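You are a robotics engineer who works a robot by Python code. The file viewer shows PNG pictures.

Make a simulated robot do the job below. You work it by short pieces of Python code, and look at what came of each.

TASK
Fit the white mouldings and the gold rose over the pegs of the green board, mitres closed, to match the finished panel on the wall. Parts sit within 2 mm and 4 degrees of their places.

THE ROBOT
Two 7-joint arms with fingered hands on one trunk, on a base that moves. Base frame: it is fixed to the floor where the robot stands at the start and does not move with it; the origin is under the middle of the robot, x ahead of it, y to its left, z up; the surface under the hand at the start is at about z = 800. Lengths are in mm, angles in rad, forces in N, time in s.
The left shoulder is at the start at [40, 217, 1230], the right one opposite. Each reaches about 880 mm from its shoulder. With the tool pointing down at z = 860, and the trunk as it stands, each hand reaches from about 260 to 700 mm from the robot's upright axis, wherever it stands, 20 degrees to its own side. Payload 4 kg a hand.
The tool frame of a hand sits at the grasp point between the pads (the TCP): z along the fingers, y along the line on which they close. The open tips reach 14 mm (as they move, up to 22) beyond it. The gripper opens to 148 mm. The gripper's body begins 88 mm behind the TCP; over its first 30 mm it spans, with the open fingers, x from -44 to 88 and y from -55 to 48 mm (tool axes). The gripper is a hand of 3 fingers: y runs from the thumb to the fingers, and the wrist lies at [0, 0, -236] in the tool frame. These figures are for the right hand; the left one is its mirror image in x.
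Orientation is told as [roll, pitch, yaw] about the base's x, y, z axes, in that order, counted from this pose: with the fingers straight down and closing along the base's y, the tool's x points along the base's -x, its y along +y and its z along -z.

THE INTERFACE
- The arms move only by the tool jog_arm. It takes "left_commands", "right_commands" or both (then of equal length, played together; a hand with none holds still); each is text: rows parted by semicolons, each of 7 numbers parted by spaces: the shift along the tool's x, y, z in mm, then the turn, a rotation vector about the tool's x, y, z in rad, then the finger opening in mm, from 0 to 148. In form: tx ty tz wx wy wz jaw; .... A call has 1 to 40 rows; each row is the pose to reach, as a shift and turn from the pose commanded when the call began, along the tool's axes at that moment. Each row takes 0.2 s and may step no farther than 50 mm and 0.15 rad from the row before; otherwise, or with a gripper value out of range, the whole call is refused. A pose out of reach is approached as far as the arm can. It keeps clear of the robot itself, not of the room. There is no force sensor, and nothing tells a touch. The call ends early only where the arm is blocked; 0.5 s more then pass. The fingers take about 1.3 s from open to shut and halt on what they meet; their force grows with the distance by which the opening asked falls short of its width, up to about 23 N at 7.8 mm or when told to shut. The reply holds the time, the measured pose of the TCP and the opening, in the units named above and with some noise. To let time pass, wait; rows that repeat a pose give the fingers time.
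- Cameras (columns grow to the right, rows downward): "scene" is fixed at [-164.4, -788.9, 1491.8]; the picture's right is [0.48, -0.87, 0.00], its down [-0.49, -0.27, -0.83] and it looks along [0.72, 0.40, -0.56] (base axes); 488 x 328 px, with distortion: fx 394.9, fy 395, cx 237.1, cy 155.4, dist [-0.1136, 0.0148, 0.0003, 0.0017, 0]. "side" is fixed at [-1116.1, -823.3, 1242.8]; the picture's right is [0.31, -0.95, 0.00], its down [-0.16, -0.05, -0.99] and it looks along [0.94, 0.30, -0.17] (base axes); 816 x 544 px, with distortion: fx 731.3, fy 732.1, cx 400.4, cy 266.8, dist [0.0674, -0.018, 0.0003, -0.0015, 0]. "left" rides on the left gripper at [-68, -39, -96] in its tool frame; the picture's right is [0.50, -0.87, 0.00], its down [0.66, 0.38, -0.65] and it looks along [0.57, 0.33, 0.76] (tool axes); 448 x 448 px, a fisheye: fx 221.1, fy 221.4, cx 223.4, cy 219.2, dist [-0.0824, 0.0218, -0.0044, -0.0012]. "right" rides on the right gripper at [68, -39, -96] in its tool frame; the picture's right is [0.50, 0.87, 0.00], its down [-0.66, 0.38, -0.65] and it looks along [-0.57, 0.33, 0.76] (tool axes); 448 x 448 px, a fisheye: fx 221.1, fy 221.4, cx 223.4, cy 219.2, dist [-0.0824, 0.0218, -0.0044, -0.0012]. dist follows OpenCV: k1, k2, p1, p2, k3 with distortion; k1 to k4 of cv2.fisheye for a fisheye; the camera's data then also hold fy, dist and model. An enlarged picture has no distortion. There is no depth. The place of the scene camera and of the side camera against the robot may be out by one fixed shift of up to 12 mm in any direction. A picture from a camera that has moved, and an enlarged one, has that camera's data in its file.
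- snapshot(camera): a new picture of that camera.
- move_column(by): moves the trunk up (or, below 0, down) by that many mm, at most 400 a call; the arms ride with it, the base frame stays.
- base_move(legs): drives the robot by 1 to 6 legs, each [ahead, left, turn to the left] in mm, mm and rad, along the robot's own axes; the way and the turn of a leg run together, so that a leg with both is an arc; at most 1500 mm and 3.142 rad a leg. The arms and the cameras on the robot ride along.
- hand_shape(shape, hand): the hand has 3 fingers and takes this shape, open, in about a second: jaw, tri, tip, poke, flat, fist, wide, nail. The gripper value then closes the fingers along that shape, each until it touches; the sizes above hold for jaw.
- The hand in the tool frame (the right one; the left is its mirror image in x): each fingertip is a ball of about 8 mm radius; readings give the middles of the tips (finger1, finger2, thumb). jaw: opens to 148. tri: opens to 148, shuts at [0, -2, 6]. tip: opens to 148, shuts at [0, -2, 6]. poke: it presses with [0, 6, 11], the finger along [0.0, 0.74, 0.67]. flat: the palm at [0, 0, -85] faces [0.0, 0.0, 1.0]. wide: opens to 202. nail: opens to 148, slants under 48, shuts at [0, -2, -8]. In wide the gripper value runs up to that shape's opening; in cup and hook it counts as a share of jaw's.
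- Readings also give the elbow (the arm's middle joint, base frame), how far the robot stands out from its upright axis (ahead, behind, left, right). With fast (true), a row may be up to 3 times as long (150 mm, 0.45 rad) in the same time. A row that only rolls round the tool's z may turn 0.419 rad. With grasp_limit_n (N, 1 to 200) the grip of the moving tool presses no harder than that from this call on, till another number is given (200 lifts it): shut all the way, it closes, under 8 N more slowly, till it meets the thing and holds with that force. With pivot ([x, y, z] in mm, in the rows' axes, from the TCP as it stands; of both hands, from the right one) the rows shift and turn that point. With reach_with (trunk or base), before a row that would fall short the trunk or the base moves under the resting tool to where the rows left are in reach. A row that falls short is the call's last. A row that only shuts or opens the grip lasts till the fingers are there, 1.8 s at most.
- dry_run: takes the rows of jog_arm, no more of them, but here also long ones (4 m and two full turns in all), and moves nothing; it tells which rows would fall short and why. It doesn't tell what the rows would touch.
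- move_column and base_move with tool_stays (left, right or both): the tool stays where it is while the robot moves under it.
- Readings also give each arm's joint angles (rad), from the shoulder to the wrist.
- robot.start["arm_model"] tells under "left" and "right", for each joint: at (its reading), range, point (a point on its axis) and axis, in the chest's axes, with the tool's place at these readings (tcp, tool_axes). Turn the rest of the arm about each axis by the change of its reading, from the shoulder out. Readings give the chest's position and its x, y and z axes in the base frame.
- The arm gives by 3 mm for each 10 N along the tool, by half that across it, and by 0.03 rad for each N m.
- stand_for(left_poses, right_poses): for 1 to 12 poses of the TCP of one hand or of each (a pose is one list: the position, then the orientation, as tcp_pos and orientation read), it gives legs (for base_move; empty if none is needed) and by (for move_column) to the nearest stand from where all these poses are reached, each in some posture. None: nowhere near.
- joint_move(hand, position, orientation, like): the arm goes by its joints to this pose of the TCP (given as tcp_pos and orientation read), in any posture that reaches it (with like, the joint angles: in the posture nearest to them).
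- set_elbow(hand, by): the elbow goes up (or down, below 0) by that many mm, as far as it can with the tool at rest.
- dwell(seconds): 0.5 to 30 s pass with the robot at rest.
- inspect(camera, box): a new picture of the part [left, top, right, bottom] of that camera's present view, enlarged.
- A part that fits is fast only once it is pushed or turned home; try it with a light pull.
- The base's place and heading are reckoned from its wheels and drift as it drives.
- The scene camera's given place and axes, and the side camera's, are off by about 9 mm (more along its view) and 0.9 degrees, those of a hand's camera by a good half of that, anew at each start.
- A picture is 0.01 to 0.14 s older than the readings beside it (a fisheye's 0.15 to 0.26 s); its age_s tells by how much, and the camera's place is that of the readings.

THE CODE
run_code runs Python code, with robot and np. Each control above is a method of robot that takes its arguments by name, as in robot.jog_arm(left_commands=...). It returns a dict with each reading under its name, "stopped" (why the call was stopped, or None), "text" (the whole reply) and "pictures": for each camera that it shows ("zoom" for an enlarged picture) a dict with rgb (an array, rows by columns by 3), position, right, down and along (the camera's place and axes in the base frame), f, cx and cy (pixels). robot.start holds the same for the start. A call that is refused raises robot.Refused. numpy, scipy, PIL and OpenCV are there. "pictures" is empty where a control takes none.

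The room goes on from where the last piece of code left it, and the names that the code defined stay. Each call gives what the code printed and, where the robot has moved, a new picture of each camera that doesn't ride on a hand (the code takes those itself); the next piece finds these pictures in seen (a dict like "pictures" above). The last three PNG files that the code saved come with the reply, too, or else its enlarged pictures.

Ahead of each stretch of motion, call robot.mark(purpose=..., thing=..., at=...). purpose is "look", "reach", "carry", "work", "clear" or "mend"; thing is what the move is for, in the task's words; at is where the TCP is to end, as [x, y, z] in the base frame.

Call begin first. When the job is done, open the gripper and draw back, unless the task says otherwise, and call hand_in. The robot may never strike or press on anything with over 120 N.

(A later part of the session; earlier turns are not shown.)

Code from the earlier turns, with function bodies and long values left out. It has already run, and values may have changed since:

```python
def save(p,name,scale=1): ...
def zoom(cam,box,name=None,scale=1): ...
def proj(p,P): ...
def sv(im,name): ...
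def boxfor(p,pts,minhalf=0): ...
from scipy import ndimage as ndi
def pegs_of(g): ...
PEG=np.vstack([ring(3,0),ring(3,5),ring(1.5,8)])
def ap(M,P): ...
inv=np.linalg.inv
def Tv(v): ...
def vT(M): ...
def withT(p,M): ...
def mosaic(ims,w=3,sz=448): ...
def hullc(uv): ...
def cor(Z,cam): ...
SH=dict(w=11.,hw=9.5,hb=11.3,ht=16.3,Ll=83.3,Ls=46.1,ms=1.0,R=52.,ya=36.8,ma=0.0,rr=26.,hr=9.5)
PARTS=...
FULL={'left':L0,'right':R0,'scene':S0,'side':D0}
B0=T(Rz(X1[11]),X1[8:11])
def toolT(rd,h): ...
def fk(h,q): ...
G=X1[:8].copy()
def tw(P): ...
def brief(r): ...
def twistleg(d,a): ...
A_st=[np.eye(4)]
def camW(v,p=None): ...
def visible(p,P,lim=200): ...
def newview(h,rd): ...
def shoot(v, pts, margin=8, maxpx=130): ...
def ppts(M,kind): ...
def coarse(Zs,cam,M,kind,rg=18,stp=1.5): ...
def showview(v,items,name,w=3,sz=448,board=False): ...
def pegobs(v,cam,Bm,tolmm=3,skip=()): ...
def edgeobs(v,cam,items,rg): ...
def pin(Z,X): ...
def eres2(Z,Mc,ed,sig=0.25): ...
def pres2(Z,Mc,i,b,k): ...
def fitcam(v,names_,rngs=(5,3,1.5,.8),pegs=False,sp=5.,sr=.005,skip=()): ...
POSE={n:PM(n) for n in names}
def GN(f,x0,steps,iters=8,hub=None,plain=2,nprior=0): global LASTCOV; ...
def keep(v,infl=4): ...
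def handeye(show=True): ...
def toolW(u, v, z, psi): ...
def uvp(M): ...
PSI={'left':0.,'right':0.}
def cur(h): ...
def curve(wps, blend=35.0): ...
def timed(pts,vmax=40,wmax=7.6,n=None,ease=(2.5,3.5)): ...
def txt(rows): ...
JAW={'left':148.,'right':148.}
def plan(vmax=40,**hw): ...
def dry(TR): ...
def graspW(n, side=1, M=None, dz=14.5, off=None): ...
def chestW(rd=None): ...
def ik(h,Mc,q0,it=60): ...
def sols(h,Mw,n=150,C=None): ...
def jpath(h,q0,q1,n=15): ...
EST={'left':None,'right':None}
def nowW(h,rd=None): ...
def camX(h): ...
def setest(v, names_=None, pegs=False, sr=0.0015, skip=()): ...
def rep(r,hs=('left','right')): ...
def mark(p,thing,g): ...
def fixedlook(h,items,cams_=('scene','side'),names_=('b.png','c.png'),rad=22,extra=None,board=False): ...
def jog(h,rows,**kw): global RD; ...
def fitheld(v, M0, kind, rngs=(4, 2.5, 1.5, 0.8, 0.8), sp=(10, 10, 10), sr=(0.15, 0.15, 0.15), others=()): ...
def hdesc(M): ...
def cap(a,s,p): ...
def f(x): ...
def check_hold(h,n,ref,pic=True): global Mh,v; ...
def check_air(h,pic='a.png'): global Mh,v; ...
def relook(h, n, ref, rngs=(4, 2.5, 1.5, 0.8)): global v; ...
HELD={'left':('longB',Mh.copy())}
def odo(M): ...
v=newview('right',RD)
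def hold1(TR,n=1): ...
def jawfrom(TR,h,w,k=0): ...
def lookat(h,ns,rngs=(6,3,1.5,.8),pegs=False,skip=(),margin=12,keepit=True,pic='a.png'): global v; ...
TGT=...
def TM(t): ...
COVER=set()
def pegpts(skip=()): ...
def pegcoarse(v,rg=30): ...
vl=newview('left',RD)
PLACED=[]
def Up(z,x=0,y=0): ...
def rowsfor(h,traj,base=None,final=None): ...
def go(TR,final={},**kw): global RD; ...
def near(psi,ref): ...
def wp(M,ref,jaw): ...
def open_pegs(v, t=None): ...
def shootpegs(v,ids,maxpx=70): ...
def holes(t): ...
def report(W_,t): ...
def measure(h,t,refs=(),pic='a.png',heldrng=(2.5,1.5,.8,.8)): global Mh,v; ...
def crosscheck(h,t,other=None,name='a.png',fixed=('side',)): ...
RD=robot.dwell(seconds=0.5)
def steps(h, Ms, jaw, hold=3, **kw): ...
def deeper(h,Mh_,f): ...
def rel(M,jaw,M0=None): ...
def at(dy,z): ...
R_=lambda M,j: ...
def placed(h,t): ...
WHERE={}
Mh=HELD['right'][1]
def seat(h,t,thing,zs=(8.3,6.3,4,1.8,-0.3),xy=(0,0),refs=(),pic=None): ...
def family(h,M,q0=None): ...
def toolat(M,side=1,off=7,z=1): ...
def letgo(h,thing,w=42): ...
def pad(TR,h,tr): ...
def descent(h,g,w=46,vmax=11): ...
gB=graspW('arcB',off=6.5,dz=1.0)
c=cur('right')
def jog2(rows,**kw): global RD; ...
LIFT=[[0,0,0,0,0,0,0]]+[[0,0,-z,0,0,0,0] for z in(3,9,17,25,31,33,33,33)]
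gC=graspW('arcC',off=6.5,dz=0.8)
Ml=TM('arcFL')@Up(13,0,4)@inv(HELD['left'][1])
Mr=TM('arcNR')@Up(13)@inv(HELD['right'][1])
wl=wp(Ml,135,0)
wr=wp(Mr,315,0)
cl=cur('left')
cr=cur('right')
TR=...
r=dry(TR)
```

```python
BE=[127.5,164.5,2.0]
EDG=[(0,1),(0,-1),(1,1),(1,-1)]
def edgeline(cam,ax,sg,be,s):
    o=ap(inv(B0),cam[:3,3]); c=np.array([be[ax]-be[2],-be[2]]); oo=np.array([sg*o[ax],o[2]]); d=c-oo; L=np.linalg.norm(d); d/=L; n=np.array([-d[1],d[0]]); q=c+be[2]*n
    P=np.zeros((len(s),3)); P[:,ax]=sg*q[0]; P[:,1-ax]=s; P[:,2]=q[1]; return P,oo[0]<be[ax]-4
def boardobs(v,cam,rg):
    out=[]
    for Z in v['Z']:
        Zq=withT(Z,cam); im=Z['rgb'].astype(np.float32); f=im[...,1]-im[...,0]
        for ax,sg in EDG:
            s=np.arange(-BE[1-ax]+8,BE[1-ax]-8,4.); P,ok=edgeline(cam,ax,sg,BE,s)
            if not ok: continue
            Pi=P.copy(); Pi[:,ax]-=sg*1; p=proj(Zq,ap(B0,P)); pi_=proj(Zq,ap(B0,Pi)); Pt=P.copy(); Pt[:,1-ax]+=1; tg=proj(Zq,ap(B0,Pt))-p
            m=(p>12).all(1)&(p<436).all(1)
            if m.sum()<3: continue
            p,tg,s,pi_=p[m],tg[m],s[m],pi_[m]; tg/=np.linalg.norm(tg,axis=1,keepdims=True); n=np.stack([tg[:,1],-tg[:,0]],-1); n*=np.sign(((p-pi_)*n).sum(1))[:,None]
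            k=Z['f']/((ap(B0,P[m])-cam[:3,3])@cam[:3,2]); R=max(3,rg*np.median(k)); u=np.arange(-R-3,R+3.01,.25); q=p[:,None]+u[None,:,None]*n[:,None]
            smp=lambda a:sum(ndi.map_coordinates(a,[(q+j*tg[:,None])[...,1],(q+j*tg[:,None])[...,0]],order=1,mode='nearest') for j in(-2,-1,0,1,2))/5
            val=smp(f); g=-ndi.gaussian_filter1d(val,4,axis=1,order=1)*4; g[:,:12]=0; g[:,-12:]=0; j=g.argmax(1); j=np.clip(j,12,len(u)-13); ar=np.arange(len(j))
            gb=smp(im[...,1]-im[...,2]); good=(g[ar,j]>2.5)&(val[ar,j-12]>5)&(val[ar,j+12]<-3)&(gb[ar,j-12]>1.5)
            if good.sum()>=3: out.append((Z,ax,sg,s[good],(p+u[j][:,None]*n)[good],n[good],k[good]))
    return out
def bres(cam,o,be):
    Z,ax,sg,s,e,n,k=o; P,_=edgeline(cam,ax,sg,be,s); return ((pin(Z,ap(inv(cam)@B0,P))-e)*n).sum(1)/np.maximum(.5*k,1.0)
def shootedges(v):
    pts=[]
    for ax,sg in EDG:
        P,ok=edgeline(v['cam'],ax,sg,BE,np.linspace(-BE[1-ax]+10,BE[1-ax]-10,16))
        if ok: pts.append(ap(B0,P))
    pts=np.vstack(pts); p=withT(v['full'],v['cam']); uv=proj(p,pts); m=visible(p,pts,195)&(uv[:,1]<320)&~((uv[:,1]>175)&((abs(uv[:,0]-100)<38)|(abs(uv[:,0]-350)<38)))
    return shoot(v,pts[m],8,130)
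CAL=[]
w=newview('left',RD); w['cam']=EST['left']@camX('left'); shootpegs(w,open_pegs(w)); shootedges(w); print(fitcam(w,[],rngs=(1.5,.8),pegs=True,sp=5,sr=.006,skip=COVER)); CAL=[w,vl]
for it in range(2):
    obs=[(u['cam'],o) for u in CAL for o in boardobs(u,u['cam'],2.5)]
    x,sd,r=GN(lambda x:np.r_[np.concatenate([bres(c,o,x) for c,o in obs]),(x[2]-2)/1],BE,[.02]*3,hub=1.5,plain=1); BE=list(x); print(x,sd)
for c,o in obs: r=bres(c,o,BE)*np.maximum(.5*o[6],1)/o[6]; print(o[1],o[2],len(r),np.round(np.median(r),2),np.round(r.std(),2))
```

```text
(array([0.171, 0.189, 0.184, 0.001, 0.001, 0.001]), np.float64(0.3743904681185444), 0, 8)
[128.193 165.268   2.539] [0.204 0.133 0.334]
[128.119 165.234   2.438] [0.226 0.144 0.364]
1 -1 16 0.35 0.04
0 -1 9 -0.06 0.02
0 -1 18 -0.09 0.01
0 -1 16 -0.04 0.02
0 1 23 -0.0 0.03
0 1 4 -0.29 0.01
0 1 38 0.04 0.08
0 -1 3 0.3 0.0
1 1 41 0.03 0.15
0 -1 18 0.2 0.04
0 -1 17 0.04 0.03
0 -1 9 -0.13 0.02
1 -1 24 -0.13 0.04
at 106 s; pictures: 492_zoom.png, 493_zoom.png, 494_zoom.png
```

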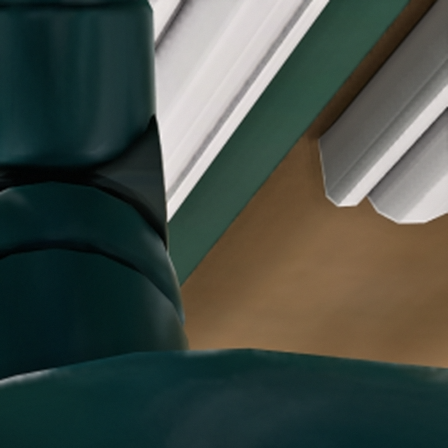

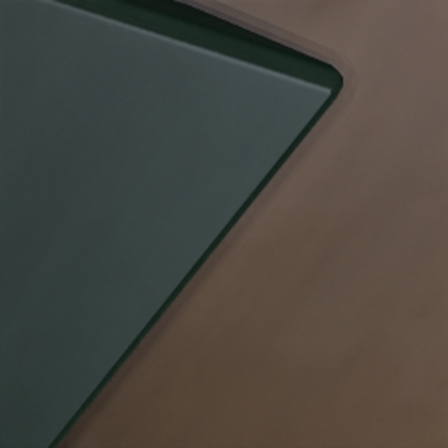

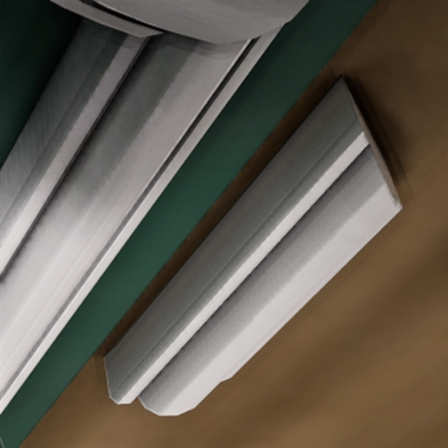

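```python
BH=np.array(BE[:2])-0.7
def fitcam2(v,names_,rngs=(3,1.5,.8),sp=5.,sr=.006,wref=4.):
    items=[(n,POSE[n],PARTS[n][0]) for n in names_]; c0=v['cam'].copy(); x=np.zeros(6)
    for rg in rngs:
        cam=c0@Tv(x); eo=edgeobs(v,cam,items,max(rg,1.2)); po=pegobs(v,cam,B0,max(2*rg,1.5),COVER); bo=boardobs(v,cam,max(rg,1.2)*1.5)
        def f(x):
            cam=c0@Tv(x); Ci=inv(cam); s=max(1,rg/1.5)
            return np.concatenate([eres2(Z,Ci@POSE[n],ed)/s/wref for Z,n,ed in eo]+[pres2(Z,Ci@B0,i,b,k)/s/1.3 for Z,i,b,k in po]+[bres(cam,o,BE)/s/1.7 for o in bo]+[x[:3]/sp,x[3:]/sr])
        x,sd,r=GN(f,x,[.02]*3+[1e-4]*3,iters=6,hub=1.2,plain=0,nprior=6)
    v['cam']=c0@Tv(x); v['eo']=eo; v['po']=po; Ci=inv(v['cam'])
    J=np.hstack([np.eye(3),-np.cross(np.eye(3),inv(camX(v['h']))[:3,3]).T]); sdt=np.sqrt(np.trace(J@LASTCOV@J.T))
    info='tcp sd %.2f'%sdt+' pegs '+str([(i,round(float(np.linalg.norm(hullc(pin(Z,ap(Ci@B0,PEG+pegs_of(G)[i])))[0]-b)/k),2)) for Z,i,b,k in po])
    info+=' edges '+str([(o[1],o[2],len(o[3]),round(float(np.median(bres(v['cam'],o,BE)*np.maximum(.5*o[6],1)/o[6])),2)) for o in bo])+' refs '+str([(n,len(ed['I']),round(float(np.median(abs(eres2(Z,Ci@POSE[n],ed)))*.25),2)) for Z,n,ed in eo])
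    return info
def open_pegs(v,t=None):
    p=withT(v['full'],v['cam']); im=v['full']['rgb'].astype(int); out=[]
    for i,pt in enumerate(pegs_of(G)):
        if i in COVER: continue
        q=proj(p,ap(B0,pt+[0,0,5]))
        if np.hypot(q[0]-223,q[1]-219)>214: continue
        x,y=int(q[0]),int(q[1]); w=im[max(0,y-7):y+8,max(0,x-7):x+8]
        if ((w[...,0]-w[...,1])>5).sum()>=2 and ((w[...,1]-w[...,0])>5).sum()>=8: out.append(i)
    return out
def boardcam(h,refs=(),w=None,rngs=(3,1.5,.8)):
    if w is None: w=newview(h,RD); w['cam']=nowW(h)@camX(h)
    shootpegs(w,open_pegs(w)); shootedges(w)
    for k in refs: shoot(w,ppts(POSE[k],PARTS[k][0]),8,150)
    print(' ',h,fitcam2(w,list(refs),rngs)); EST[h]=w['cam']@inv(camX(h)); return w
def measure(h,t,refs=(),pic='a.png',heldrng=(2.5,1.5,.8,.8)):
    global v,Mh
    n,M0=HELD[h]; kind=PARTS[n][0]; v=newview(h,RD); v['cam']=nowW(h)@camX(h)
    shoot(v,ppts(nowW(h)@M0,kind),10,150); Mh,sd,m,cnt=fitheld(v,M0,kind,rngs=heldrng,sr=(.15,.15,.15) if kind!='rose' else (.03,.03,1e-4)); HELD[h]=(n,Mh)
    boardcam(h,refs,v)
    print('in hand',hdesc(Mh),round(m,2),cnt,'| hand',cur(h),'reading',uvp(A_st[-1]@toolT(RD,h)))
    if pic: showview(v,[(EST[h]@Mh,kind)]+[(POSE[k],PARTS[k][0]) for k in refs],pic,5,340,True)
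    return report(EST[h]@Mh,t)
measure('right','arcNR',['arcD','longB'],pic='a.png'); out=crosscheck('right','arcNR',None,'b.png',('side','scene'))
```

```text
right tcp sd 0.63 pegs [(3, 0.1), (7, 0.02), (3, 0.19), (3, 0.12)] edges [(1, -1, 11, -0.08), (1, -1, 10, -0.04), (1, -1, 6, -0.11), (1, -1, 28, -0.05), (0, 1, 7, -0.08), (1, -1, 18, -0.03), (0, 1, 7, -0.07), (1, -1, 10, -0.01)] refs [('arcD', 4, 0.29), ('arcD', 80, 0.2), ('longB', 25, 0.2), ('longB', 18, 0.13), ('arcD', 77, 0.18), ('longB', 14, 0.11), ('arcD', 43, 0.08), ('longB', 44, 0.1)]
in hand [  1.144  -6.957  -0.161  -0.109  -0.526 -90.168] 0.27 110 | hand [486.503 332.651 834.06  314.882] reading [486.715 334.658 834.014 -45.22 ]
 part vs place: shift [-2.519 -1.471 12.699] rot deg [-0.208 -0.129 -0.286] holes [[-2.43, -1.49, 12.64], [-2.6, -1.49, 12.77]]
at 106 s; pictures: a.png, b.png
```

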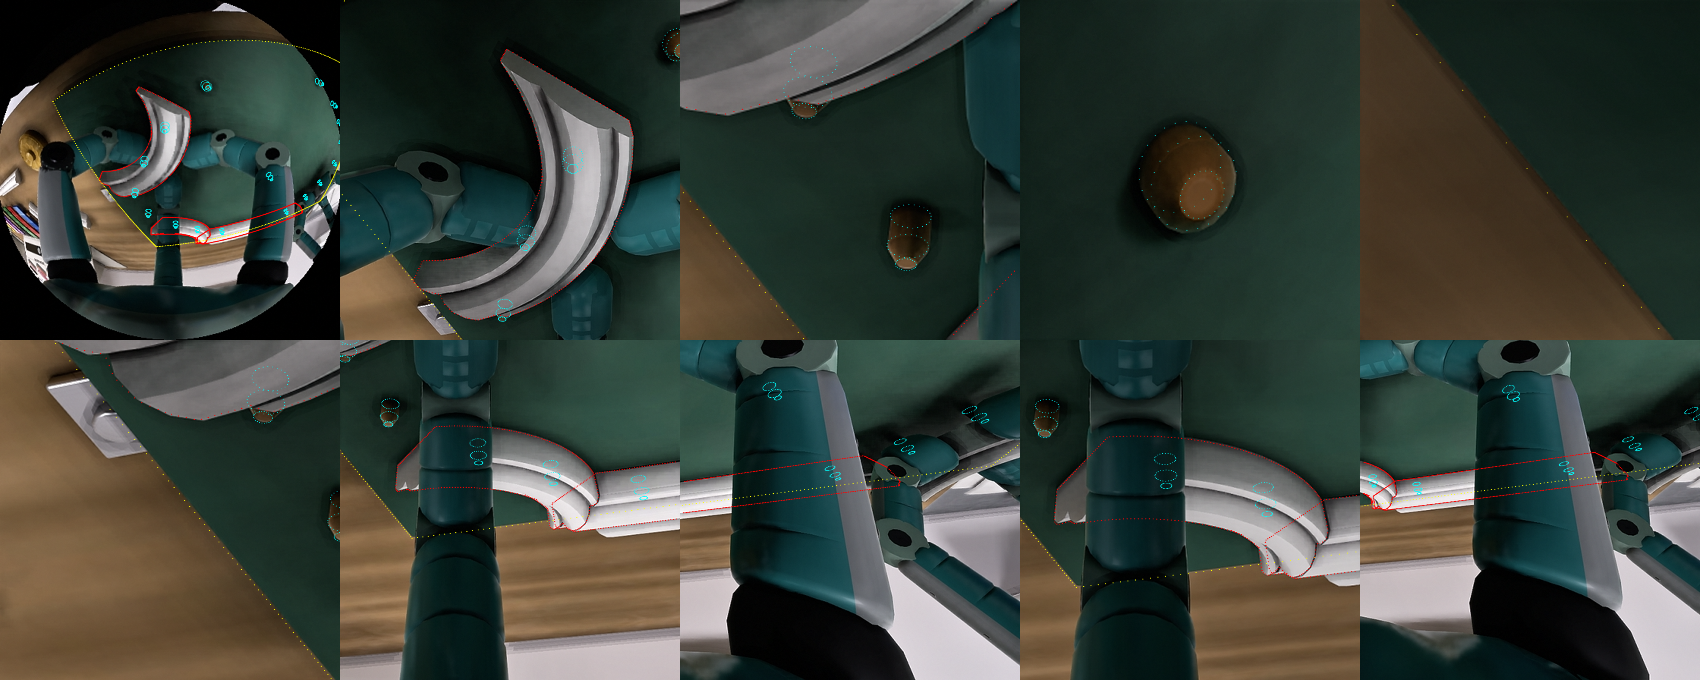

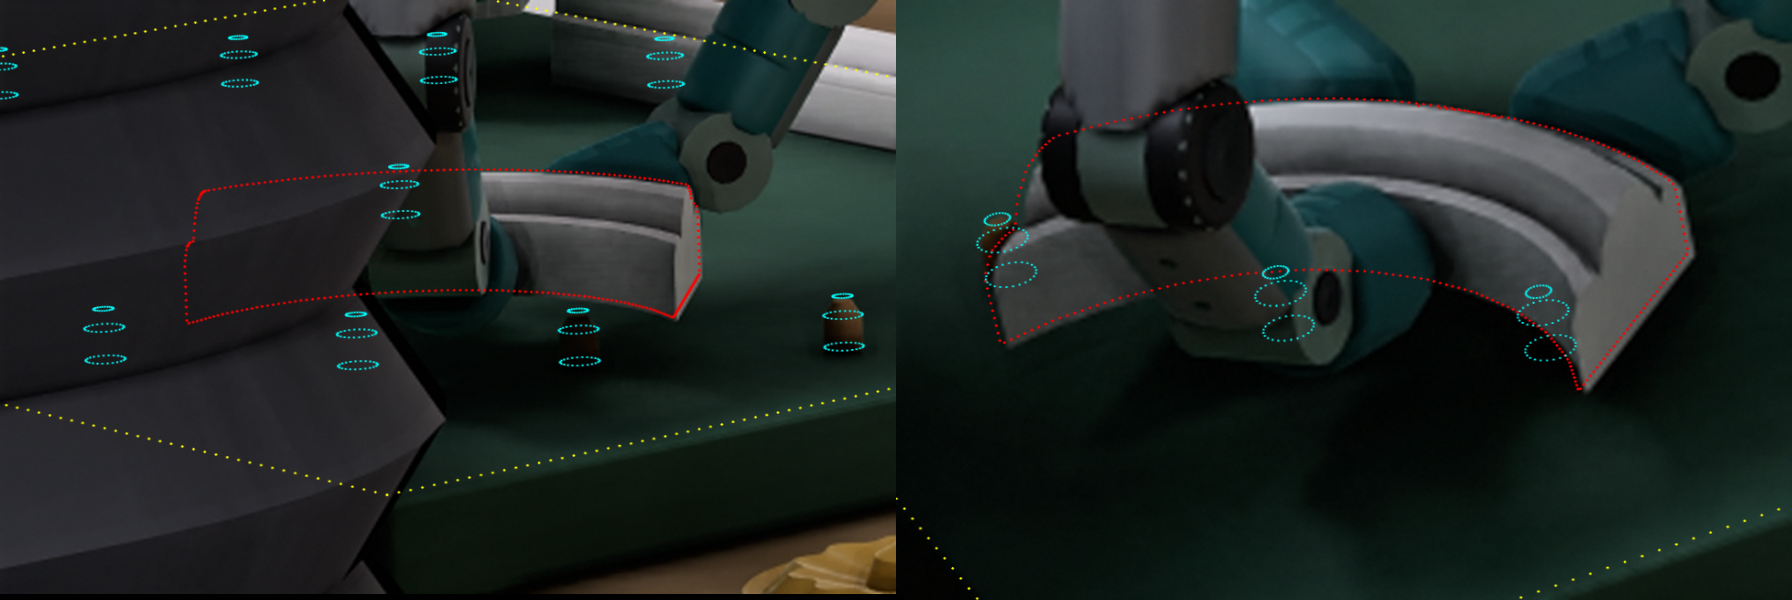

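```python
SH.update(w=10.97,R=52.0,ya=36.77,Ll=82.9,Ls=45.8,ma=0.0,ms=1.0)
def steps2(d,jaw=0,hold=3):
    rows={}
    for h,Ms in d.items():
        M0=nowW(h); x=[np.r_[vT(inv(M0)@M),jaw] for M in Ms]; rows[h]=x+[x[-1]]*hold
    return jog2(rows)
def approach(h,t,z1=10.2,xy=(0,0)):
    Mh=HELD[h][1]; d=vT(inv(TM(t))@nowW(h)@Mh); e=np.r_[xy[0],xy[1],z1,0,0,0]
    return [TM(t)@Tv(d+(e-d)*f)@inv(Mh) for f in(.35,.8,1)]
steps2({'left':approach('left','arcFL',10.4,(0,.1)),'right':approach('right','arcNR',10.4)})
measure('left','arcFL',pic=None); measure('right','arcNR',['arcD','longB'],pic=None);
```

```text
t 107.4 stopped None chest z 1108.7
  left [597.261 518.877 833.51  134.252] read [747.6, 241.5, 829.9] [0.01, 0.009, 1.937] w 24.4 q [1.337, 0.819, -1.396, 2.026, -2.368, 1.995, 1.293] elbow [ 463.  769. 1059.] tips [[-15.9, 8.7, -7.8], [15.4, 9.6, -8.9], [0.3, -22.7, -7.2]]
  right [484.692 329.788 831.164 315.341] read [569.6, 111.7, 827.9] [0.015, -0.005, -1.189] w 25.6 q [1.716, 0.108, -1.873, 2.138, -2.053, 1.485, -2.335] elbow [ 565.   78. 1161.] tips [[16.3, 10.4, -9.3], [-16.9, 8.4, -8.9], [-0.1, -22.8, -9.8]]
  left tcp sd 0.28 pegs [(3, 0.08), (16, 0.15), (7, 0.2), (8, 0.03), (9, 0.09), (9, 0.03), (10, 0.05), (11, 0.09), (12, 0.03), (8, 0.11)] edges [(0, 1, 9, 0.02), (1, -1, 14, 0.25), (0, -1, 3, -0.18), (0, -1, 9, -0.11), (0, -1, 18, -0.08), (0, -1, 22, -0.09), (0, 1, 21, -0.1), (0, 1, 7, -0.04), (0, 1, 41, -0.0)] refs []
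in hand [  0.192  -6.35    0.876   0.107  -0.884 -89.475] 0.23 97 | hand [598.49  517.303 832.795 134.185] reading [596.833 521.547 833.114 134.344]
 part vs place: shift [-0.338 -1.117 10.365] rot deg [-0.437 -0.151 -0.289] holes [[-0.25, -1.13, 10.24], [-0.42, -1.13, 10.5]]
  right tcp sd 0.63 pegs [(3, 0.07), (7, 0.02), (3, 0.08), (3, 0.06)] edges [(1, -1, 9, -0.03), (1, -1, 11, -0.07), (1, -1, 7, -0.06), (1, -1, 27, -0.08), (0, 1, 7, -0.07), (1, -1, 18, -0.08), (0, 1, 7, -0.02), (1, -1, 10, -0.06)] refs [('arcD', 6, 0.18), ('arcD', 79, 0.21), ('longB', 26, 0.21), ('longB', 17, 0.17), ('arcD', 77, 0.21), ('longB', 15, 0.23), ('arcD', 45, 0.1), ('longB', 41, 0.14)]
in hand [  0.857  -6.518   0.138  -0.125  -1.101 -90.177] 0.29 109 | hand [486.362 329.468 832.374 315.331] reading [484.898 331.803 831.114 -44.762]
 part vs place: shift [-0.604  1.02  10.657] rot deg [ 0.233 -0.235  0.153] holes [[-0.65, 1.03, 10.74], [-0.56, 1.03, 10.6]]
at 107 s; pictures: scene, side, 527_zoom.png, 528_zoom.png, 529_zoom.png
```

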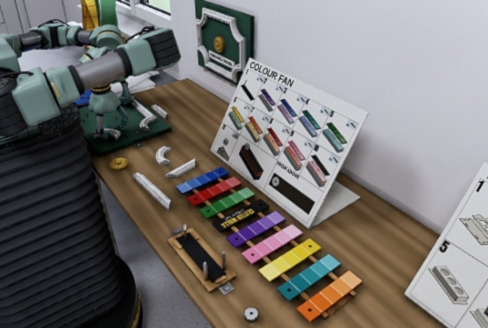

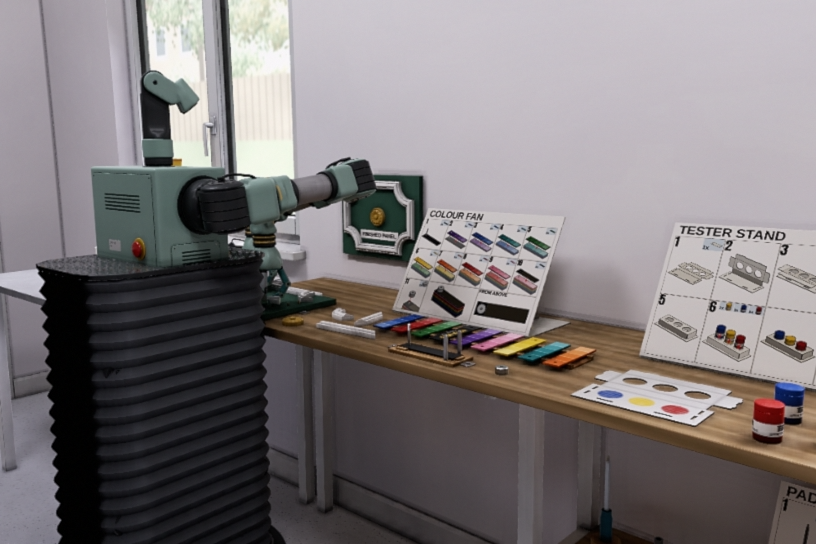

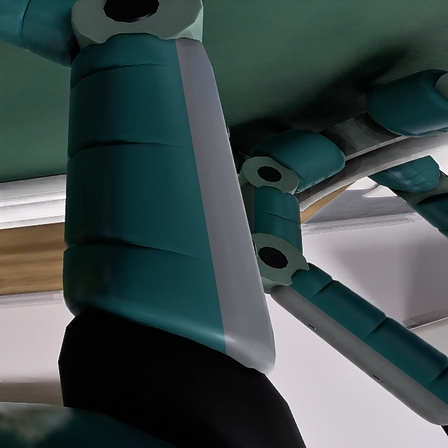

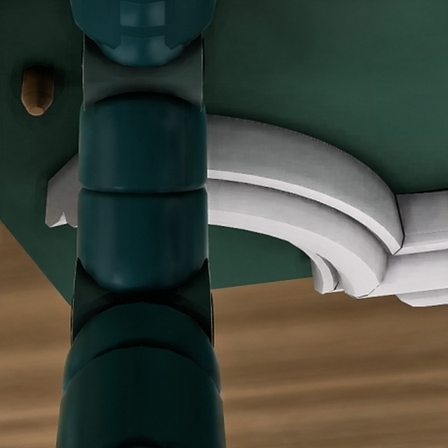

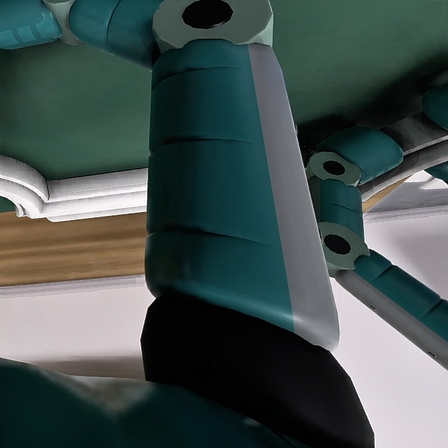

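```python
def seatrows(h,t,zs=(9.8,8.8,7.2,5.2,3.2,1.2,-0.5),xy=(0,0)): return [TM(t)@Up(z,*xy)@inv(HELD[h][1]) for z in zs]
mark('work','two curved white mouldings, down over their pegs',uvp(TM('arcFL')@inv(HELD['left'][1])))
steps2({'left':seatrows('left','arcFL'),'right':seatrows('right','arcNR')})
measure('left','arcFL',pic='a.png'); measure('right','arcNR',['arcD','longB'],pic=None); out=crosscheck('right','arcNR',None,'b.png',('side','scene'))
```

```text
t 109.4 stopped None chest z 1108.7
  left [599.455 518.022 819.692 134.756] read [748.8, 241.8, 816.8] [0.017, -0.001, 1.947] w 24.4 q [1.316, 0.813, -1.405, 2.012, -2.379, 1.983, 1.3] elbow [ 462.  770. 1050.] tips [[-15.9, 8.7, -7.8], [15.4, 9.6, -8.9], [0.3, -22.7, -7.2]]
  right [487.975 329.282 821.576 315.331] read [571.0, 110.9, 817.1] [0.015, -0.005, -1.189] w 25.2 q [1.696, 0.105, -1.894, 2.131, -2.075, 1.473, -2.327] elbow [ 567.   81. 1148.] tips [[16.3, 10.4, -9.3], [-16.9, 8.4, -8.9], [-0.1, -22.8, -9.8]]
  left tcp sd 0.35 pegs [(7, 0.09), (8, 0.01), (9, 0.04), (10, 0.1), (11, 0.07), (12, 0.05)] edges [(0, 1, 10, 0.11), (1, -1, 6, 0.3), (0, 1, 23, -0.04), (0, 1, 4, 0.07), (0, 1, 33, -0.03)] refs []
in hand [  0.238  -6.328   1.029  -0.167  -1.092 -89.498] 0.26 80 | hand [598.586 518.093 822.102 134.866] reading [597.815 522.298 820.014 134.917]
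 part vs place: shift [ 0.262 -0.585 -0.512] rot deg [-0.018 -0.1    0.367] holes [[0.15, -0.57, -0.51], [0.37, -0.57, -0.5]]
  right tcp sd 0.50 pegs [(3, 0.13), (4, 0.18), (7, 0.04), (3, 0.05)] edges [(1, -1, 10, -0.01), (1, -1, 10, -0.08), (1, -1, 6, -0.01), (1, -1, 24, -0.05), (1, -1, 27, -0.08), (0, 1, 4, 0.27), (0, 1, 7, 0.07), (1, -1, 10, -0.13), (0, 1, 5, 0.25)] refs [('arcD', 17, 0.26), ('longB', 48, 0.15), ('arcD', 77, 0.26), ('longB', 21, 0.37), ('arcD', 47, 0.11), ('longB', 66, 0.23)]
in hand [  0.785  -6.466   0.228  -0.015  -1.504 -90.024] 0.18 89 | hand [486.244 329.521 821.084 315.325] reading [486.501 331.624 820.314 -44.762]
 part vs place: shift [-0.612  0.971 -0.717] rot deg [ 0.368 -0.693  0.299] holes [[-0.7, 0.99, -0.57], [-0.52, 0.99, -0.79]]
at 109 s; pictures: scene, side, a.png, b.png
```

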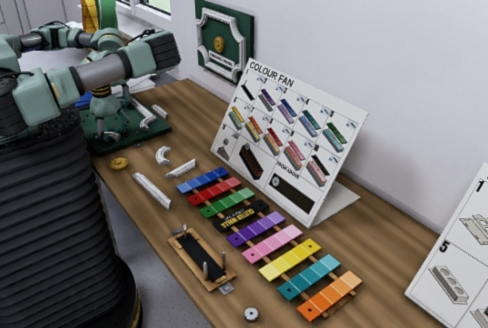

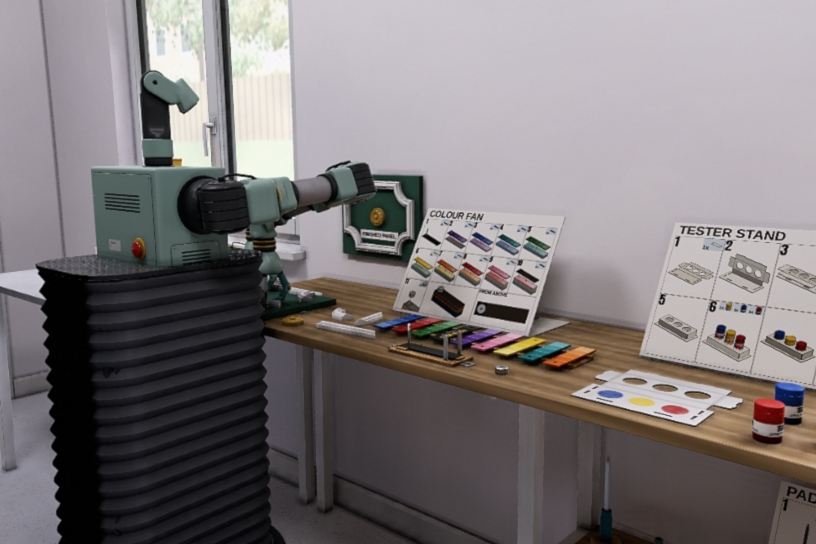

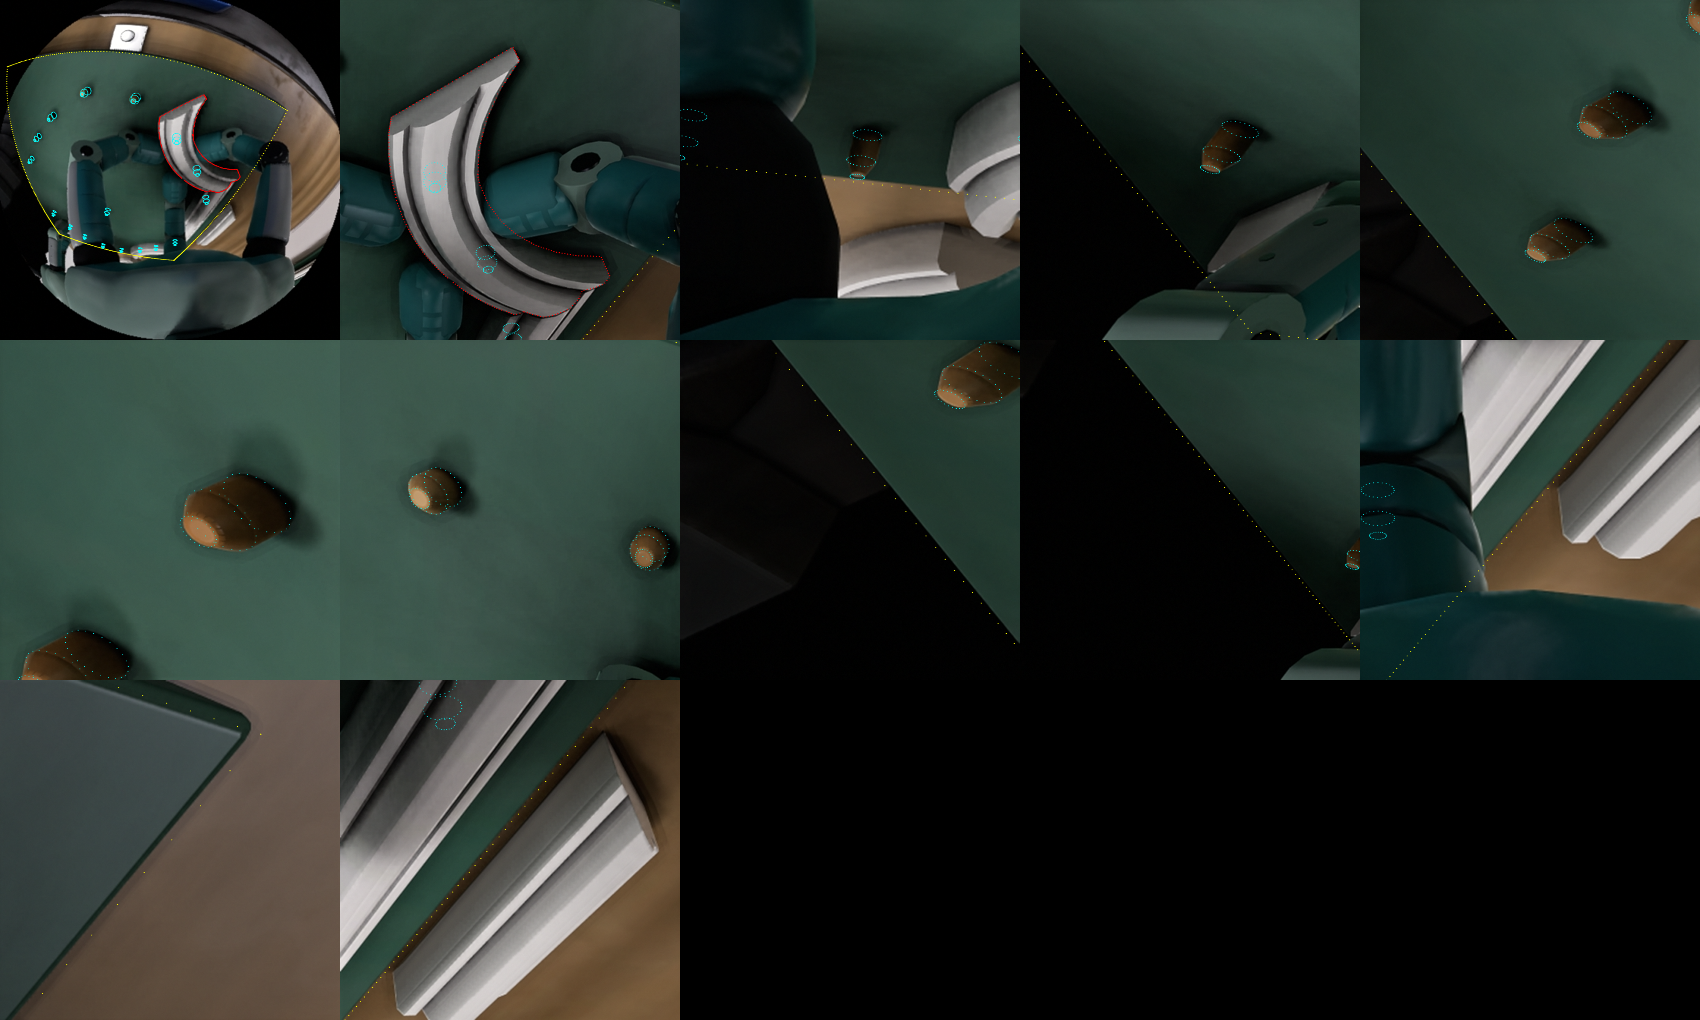

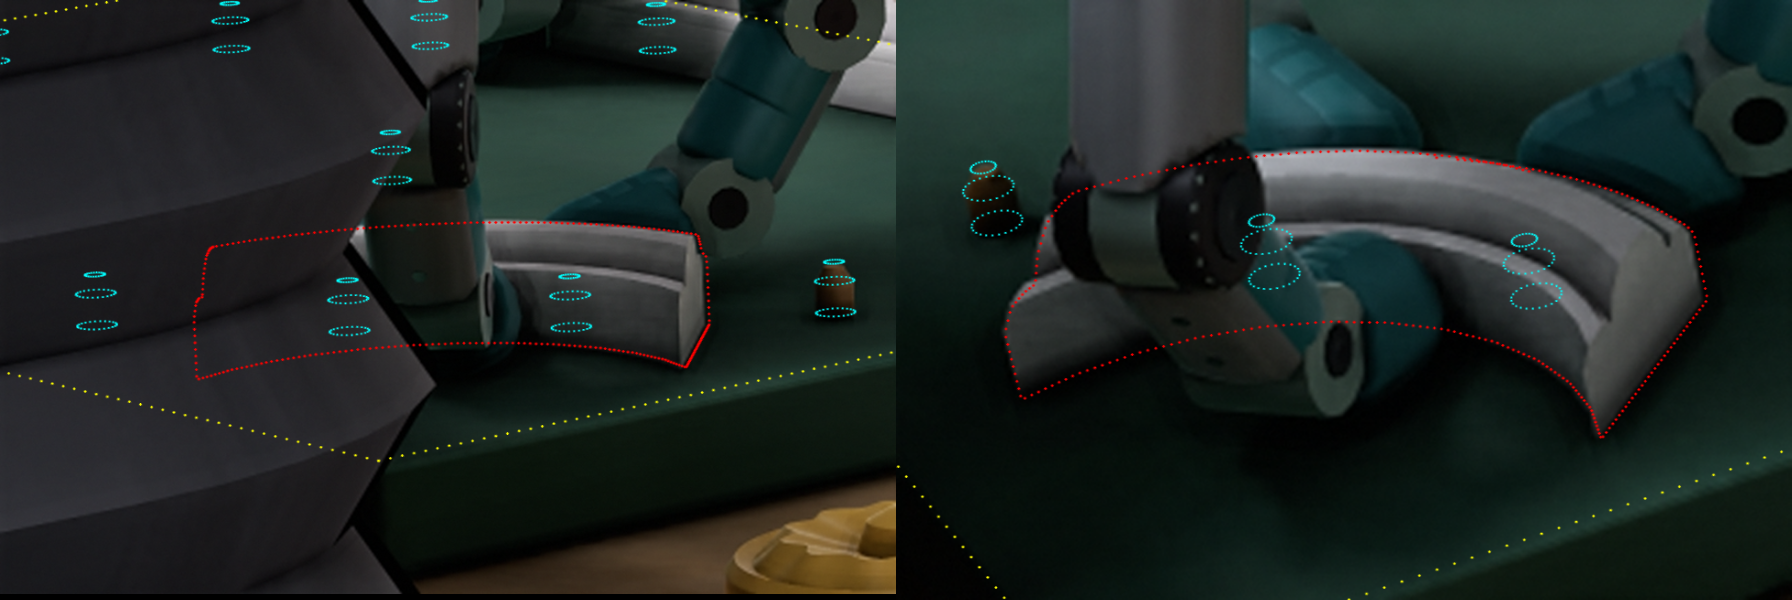

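```python
import inspect as _i
names=['tb','tw','TM','Up','toolW','uvp','cur','nowW','near','wp','mark','graspW','plan','hold1','pad','descent','jawfrom','dry','go','jog','jog2','steps','steps2','approach','seatrows','seat','lookat','relook','check_air','measure','boardcam','crosscheck','fixedlook','placed','letgo','report','family','toolat','zoom','draw','drawboard','showview','cor','fit1','ortho','sv','mosaic']
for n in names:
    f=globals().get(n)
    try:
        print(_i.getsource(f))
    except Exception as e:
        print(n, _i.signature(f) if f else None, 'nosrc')
print(LIFT)
print(TGT)
print({k:np.round(uvp(v),1) if hasattr(v,'shape') and v.shape==(4,4) else v for k,v in POSE.items()})
print(PSI,JAW,PLACED,WHERE)
```

```text
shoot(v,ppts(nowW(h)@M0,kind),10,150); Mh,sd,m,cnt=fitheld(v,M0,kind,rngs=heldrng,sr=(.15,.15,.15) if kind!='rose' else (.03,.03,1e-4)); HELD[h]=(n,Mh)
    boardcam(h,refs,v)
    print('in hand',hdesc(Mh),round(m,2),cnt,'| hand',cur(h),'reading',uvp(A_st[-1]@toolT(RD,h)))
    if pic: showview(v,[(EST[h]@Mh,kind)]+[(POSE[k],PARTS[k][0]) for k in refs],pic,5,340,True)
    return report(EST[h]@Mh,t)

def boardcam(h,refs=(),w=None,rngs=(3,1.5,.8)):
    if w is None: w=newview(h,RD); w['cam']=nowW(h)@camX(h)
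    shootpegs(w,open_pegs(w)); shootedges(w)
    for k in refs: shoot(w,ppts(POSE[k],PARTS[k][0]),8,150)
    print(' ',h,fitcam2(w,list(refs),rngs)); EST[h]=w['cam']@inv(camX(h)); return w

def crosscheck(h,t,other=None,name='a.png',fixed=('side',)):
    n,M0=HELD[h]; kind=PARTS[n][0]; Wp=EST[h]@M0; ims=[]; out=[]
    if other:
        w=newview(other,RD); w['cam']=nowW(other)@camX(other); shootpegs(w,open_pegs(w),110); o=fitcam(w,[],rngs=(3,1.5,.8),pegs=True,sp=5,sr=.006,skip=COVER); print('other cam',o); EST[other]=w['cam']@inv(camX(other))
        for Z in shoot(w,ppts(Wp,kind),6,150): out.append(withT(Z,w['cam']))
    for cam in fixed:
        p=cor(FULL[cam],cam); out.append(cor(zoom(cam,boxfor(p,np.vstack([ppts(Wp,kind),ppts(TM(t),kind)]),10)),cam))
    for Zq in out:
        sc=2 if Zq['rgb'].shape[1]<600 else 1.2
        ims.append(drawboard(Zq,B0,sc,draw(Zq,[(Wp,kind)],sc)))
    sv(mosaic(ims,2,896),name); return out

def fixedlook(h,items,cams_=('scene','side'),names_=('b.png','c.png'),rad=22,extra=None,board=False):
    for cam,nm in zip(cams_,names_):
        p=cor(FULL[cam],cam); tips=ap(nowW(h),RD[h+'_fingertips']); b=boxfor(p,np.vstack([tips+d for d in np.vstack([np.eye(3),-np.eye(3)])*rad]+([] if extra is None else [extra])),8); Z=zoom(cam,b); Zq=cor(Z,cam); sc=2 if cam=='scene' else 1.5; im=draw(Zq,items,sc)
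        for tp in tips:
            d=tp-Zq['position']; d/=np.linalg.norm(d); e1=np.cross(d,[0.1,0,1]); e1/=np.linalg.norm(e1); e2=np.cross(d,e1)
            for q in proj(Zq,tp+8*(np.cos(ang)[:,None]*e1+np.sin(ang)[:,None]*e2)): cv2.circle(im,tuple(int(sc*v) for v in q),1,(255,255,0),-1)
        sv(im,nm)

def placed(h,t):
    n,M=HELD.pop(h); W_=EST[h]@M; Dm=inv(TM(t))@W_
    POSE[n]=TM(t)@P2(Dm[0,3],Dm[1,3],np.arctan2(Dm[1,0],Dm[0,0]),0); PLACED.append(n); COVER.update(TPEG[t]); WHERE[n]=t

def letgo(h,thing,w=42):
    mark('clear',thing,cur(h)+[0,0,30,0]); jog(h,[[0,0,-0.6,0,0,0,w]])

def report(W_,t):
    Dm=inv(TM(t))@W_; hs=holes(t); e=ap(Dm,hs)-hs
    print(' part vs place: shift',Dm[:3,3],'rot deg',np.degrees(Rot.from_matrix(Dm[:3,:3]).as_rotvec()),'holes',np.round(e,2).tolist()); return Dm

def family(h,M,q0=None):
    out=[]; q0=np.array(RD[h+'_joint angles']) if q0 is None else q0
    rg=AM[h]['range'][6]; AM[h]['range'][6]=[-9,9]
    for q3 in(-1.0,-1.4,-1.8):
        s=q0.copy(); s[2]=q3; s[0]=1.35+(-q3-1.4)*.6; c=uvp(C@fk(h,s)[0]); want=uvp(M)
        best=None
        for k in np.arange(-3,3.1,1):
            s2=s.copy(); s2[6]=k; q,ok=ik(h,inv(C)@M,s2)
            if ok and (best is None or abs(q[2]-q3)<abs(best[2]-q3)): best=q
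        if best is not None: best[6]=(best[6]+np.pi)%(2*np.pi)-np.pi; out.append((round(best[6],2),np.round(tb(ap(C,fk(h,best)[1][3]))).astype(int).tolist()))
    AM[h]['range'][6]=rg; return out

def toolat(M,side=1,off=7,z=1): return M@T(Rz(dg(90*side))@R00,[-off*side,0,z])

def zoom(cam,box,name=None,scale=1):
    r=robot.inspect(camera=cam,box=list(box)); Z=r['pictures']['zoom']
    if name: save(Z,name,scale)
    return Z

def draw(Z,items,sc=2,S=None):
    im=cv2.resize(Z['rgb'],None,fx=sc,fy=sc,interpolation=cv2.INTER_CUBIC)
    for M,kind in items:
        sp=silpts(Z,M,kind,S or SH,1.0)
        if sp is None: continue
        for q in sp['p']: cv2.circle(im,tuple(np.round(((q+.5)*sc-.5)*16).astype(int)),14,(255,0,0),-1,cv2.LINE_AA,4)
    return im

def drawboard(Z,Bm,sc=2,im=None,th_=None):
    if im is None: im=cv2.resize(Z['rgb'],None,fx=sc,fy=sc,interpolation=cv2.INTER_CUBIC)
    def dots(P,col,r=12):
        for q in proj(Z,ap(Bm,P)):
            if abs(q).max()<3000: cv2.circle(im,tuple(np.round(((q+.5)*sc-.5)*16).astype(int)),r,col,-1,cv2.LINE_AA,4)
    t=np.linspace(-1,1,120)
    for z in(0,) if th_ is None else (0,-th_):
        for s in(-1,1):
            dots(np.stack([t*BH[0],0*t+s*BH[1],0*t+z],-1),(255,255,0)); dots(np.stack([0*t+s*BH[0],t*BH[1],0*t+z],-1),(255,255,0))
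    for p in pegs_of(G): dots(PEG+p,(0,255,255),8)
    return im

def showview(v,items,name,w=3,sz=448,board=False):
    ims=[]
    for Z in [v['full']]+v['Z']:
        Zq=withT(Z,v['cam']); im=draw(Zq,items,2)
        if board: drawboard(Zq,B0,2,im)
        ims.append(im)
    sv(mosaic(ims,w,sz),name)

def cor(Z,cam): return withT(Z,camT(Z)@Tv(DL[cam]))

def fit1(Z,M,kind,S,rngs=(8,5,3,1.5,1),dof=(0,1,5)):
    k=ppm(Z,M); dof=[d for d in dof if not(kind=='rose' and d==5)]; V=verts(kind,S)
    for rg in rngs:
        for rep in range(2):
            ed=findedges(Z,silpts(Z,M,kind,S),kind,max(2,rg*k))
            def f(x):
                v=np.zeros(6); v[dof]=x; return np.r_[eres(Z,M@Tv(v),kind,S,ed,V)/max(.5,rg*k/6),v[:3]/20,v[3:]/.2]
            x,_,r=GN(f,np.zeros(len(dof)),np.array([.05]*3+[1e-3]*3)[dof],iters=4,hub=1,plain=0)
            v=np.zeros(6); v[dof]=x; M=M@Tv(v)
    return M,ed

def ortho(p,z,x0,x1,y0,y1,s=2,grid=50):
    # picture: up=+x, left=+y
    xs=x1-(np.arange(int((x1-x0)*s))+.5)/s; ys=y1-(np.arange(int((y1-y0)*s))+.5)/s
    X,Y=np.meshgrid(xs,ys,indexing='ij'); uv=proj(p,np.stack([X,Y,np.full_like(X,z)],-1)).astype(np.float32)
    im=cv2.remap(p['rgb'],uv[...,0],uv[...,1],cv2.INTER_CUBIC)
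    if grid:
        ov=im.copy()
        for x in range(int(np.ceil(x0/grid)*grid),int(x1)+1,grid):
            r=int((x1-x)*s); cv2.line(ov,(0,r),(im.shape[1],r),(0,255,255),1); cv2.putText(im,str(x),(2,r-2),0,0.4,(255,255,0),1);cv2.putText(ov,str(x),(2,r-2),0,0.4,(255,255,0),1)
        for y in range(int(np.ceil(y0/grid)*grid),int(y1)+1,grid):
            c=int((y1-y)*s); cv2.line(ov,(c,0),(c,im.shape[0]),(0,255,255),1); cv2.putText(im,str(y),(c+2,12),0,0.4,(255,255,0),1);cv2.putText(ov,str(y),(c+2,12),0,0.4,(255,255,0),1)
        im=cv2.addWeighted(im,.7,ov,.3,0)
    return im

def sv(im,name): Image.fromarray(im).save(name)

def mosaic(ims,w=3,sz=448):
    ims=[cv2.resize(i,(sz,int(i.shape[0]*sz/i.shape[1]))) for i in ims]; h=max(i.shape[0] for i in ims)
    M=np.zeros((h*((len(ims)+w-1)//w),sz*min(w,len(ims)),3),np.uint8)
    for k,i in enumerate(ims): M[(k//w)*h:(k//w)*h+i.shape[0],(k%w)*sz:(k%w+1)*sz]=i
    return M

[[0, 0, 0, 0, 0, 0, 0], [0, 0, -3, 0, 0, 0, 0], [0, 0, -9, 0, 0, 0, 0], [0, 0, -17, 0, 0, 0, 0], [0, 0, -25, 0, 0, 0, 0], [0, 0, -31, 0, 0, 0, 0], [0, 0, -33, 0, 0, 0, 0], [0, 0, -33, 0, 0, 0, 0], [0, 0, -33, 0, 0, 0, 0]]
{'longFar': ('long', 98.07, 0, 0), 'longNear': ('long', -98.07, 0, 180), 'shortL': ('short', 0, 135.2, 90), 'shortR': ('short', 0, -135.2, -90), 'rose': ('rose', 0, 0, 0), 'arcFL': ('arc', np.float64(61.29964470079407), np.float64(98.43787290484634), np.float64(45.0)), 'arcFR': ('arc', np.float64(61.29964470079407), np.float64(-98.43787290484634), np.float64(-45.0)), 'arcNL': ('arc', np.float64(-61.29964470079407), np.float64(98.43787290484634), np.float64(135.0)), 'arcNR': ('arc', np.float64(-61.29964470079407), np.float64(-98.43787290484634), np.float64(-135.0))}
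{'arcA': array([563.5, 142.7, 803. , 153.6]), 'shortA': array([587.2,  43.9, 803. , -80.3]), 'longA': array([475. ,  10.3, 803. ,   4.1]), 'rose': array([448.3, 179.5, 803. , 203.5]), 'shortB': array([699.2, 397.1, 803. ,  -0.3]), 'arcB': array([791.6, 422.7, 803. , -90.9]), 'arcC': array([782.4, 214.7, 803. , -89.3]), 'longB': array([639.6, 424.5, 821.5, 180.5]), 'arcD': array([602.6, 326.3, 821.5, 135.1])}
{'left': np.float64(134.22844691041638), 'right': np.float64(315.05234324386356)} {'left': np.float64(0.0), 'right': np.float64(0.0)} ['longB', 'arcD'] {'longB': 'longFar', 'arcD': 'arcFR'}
at 109 s; pictures: none, as the robot has not moved
```

```python
S=robot.snapshot(camera='scene')['pictures']['scene']
save(S,'a.png',2)
L=robot.snapshot(camera='left')['pictures']['left']; R_=robot.snapshot(camera='right')['pictures']['right']
sv(mosaic([L['rgb'],R_['rgb']],2,672),'b.png')
p=cor(FULL['scene'],'scene'); b=boxfor(p,tw(np.array([[400,-50,803],[780,-50,803],[780,620,803],[400,620,803],[500,400,950]])),5); print(b)
Z=zoom('scene',b,'c.png',1)
```

```text
[61, 87, 257, 216]
at 109 s; pictures: a.png, b.png, c.png
```

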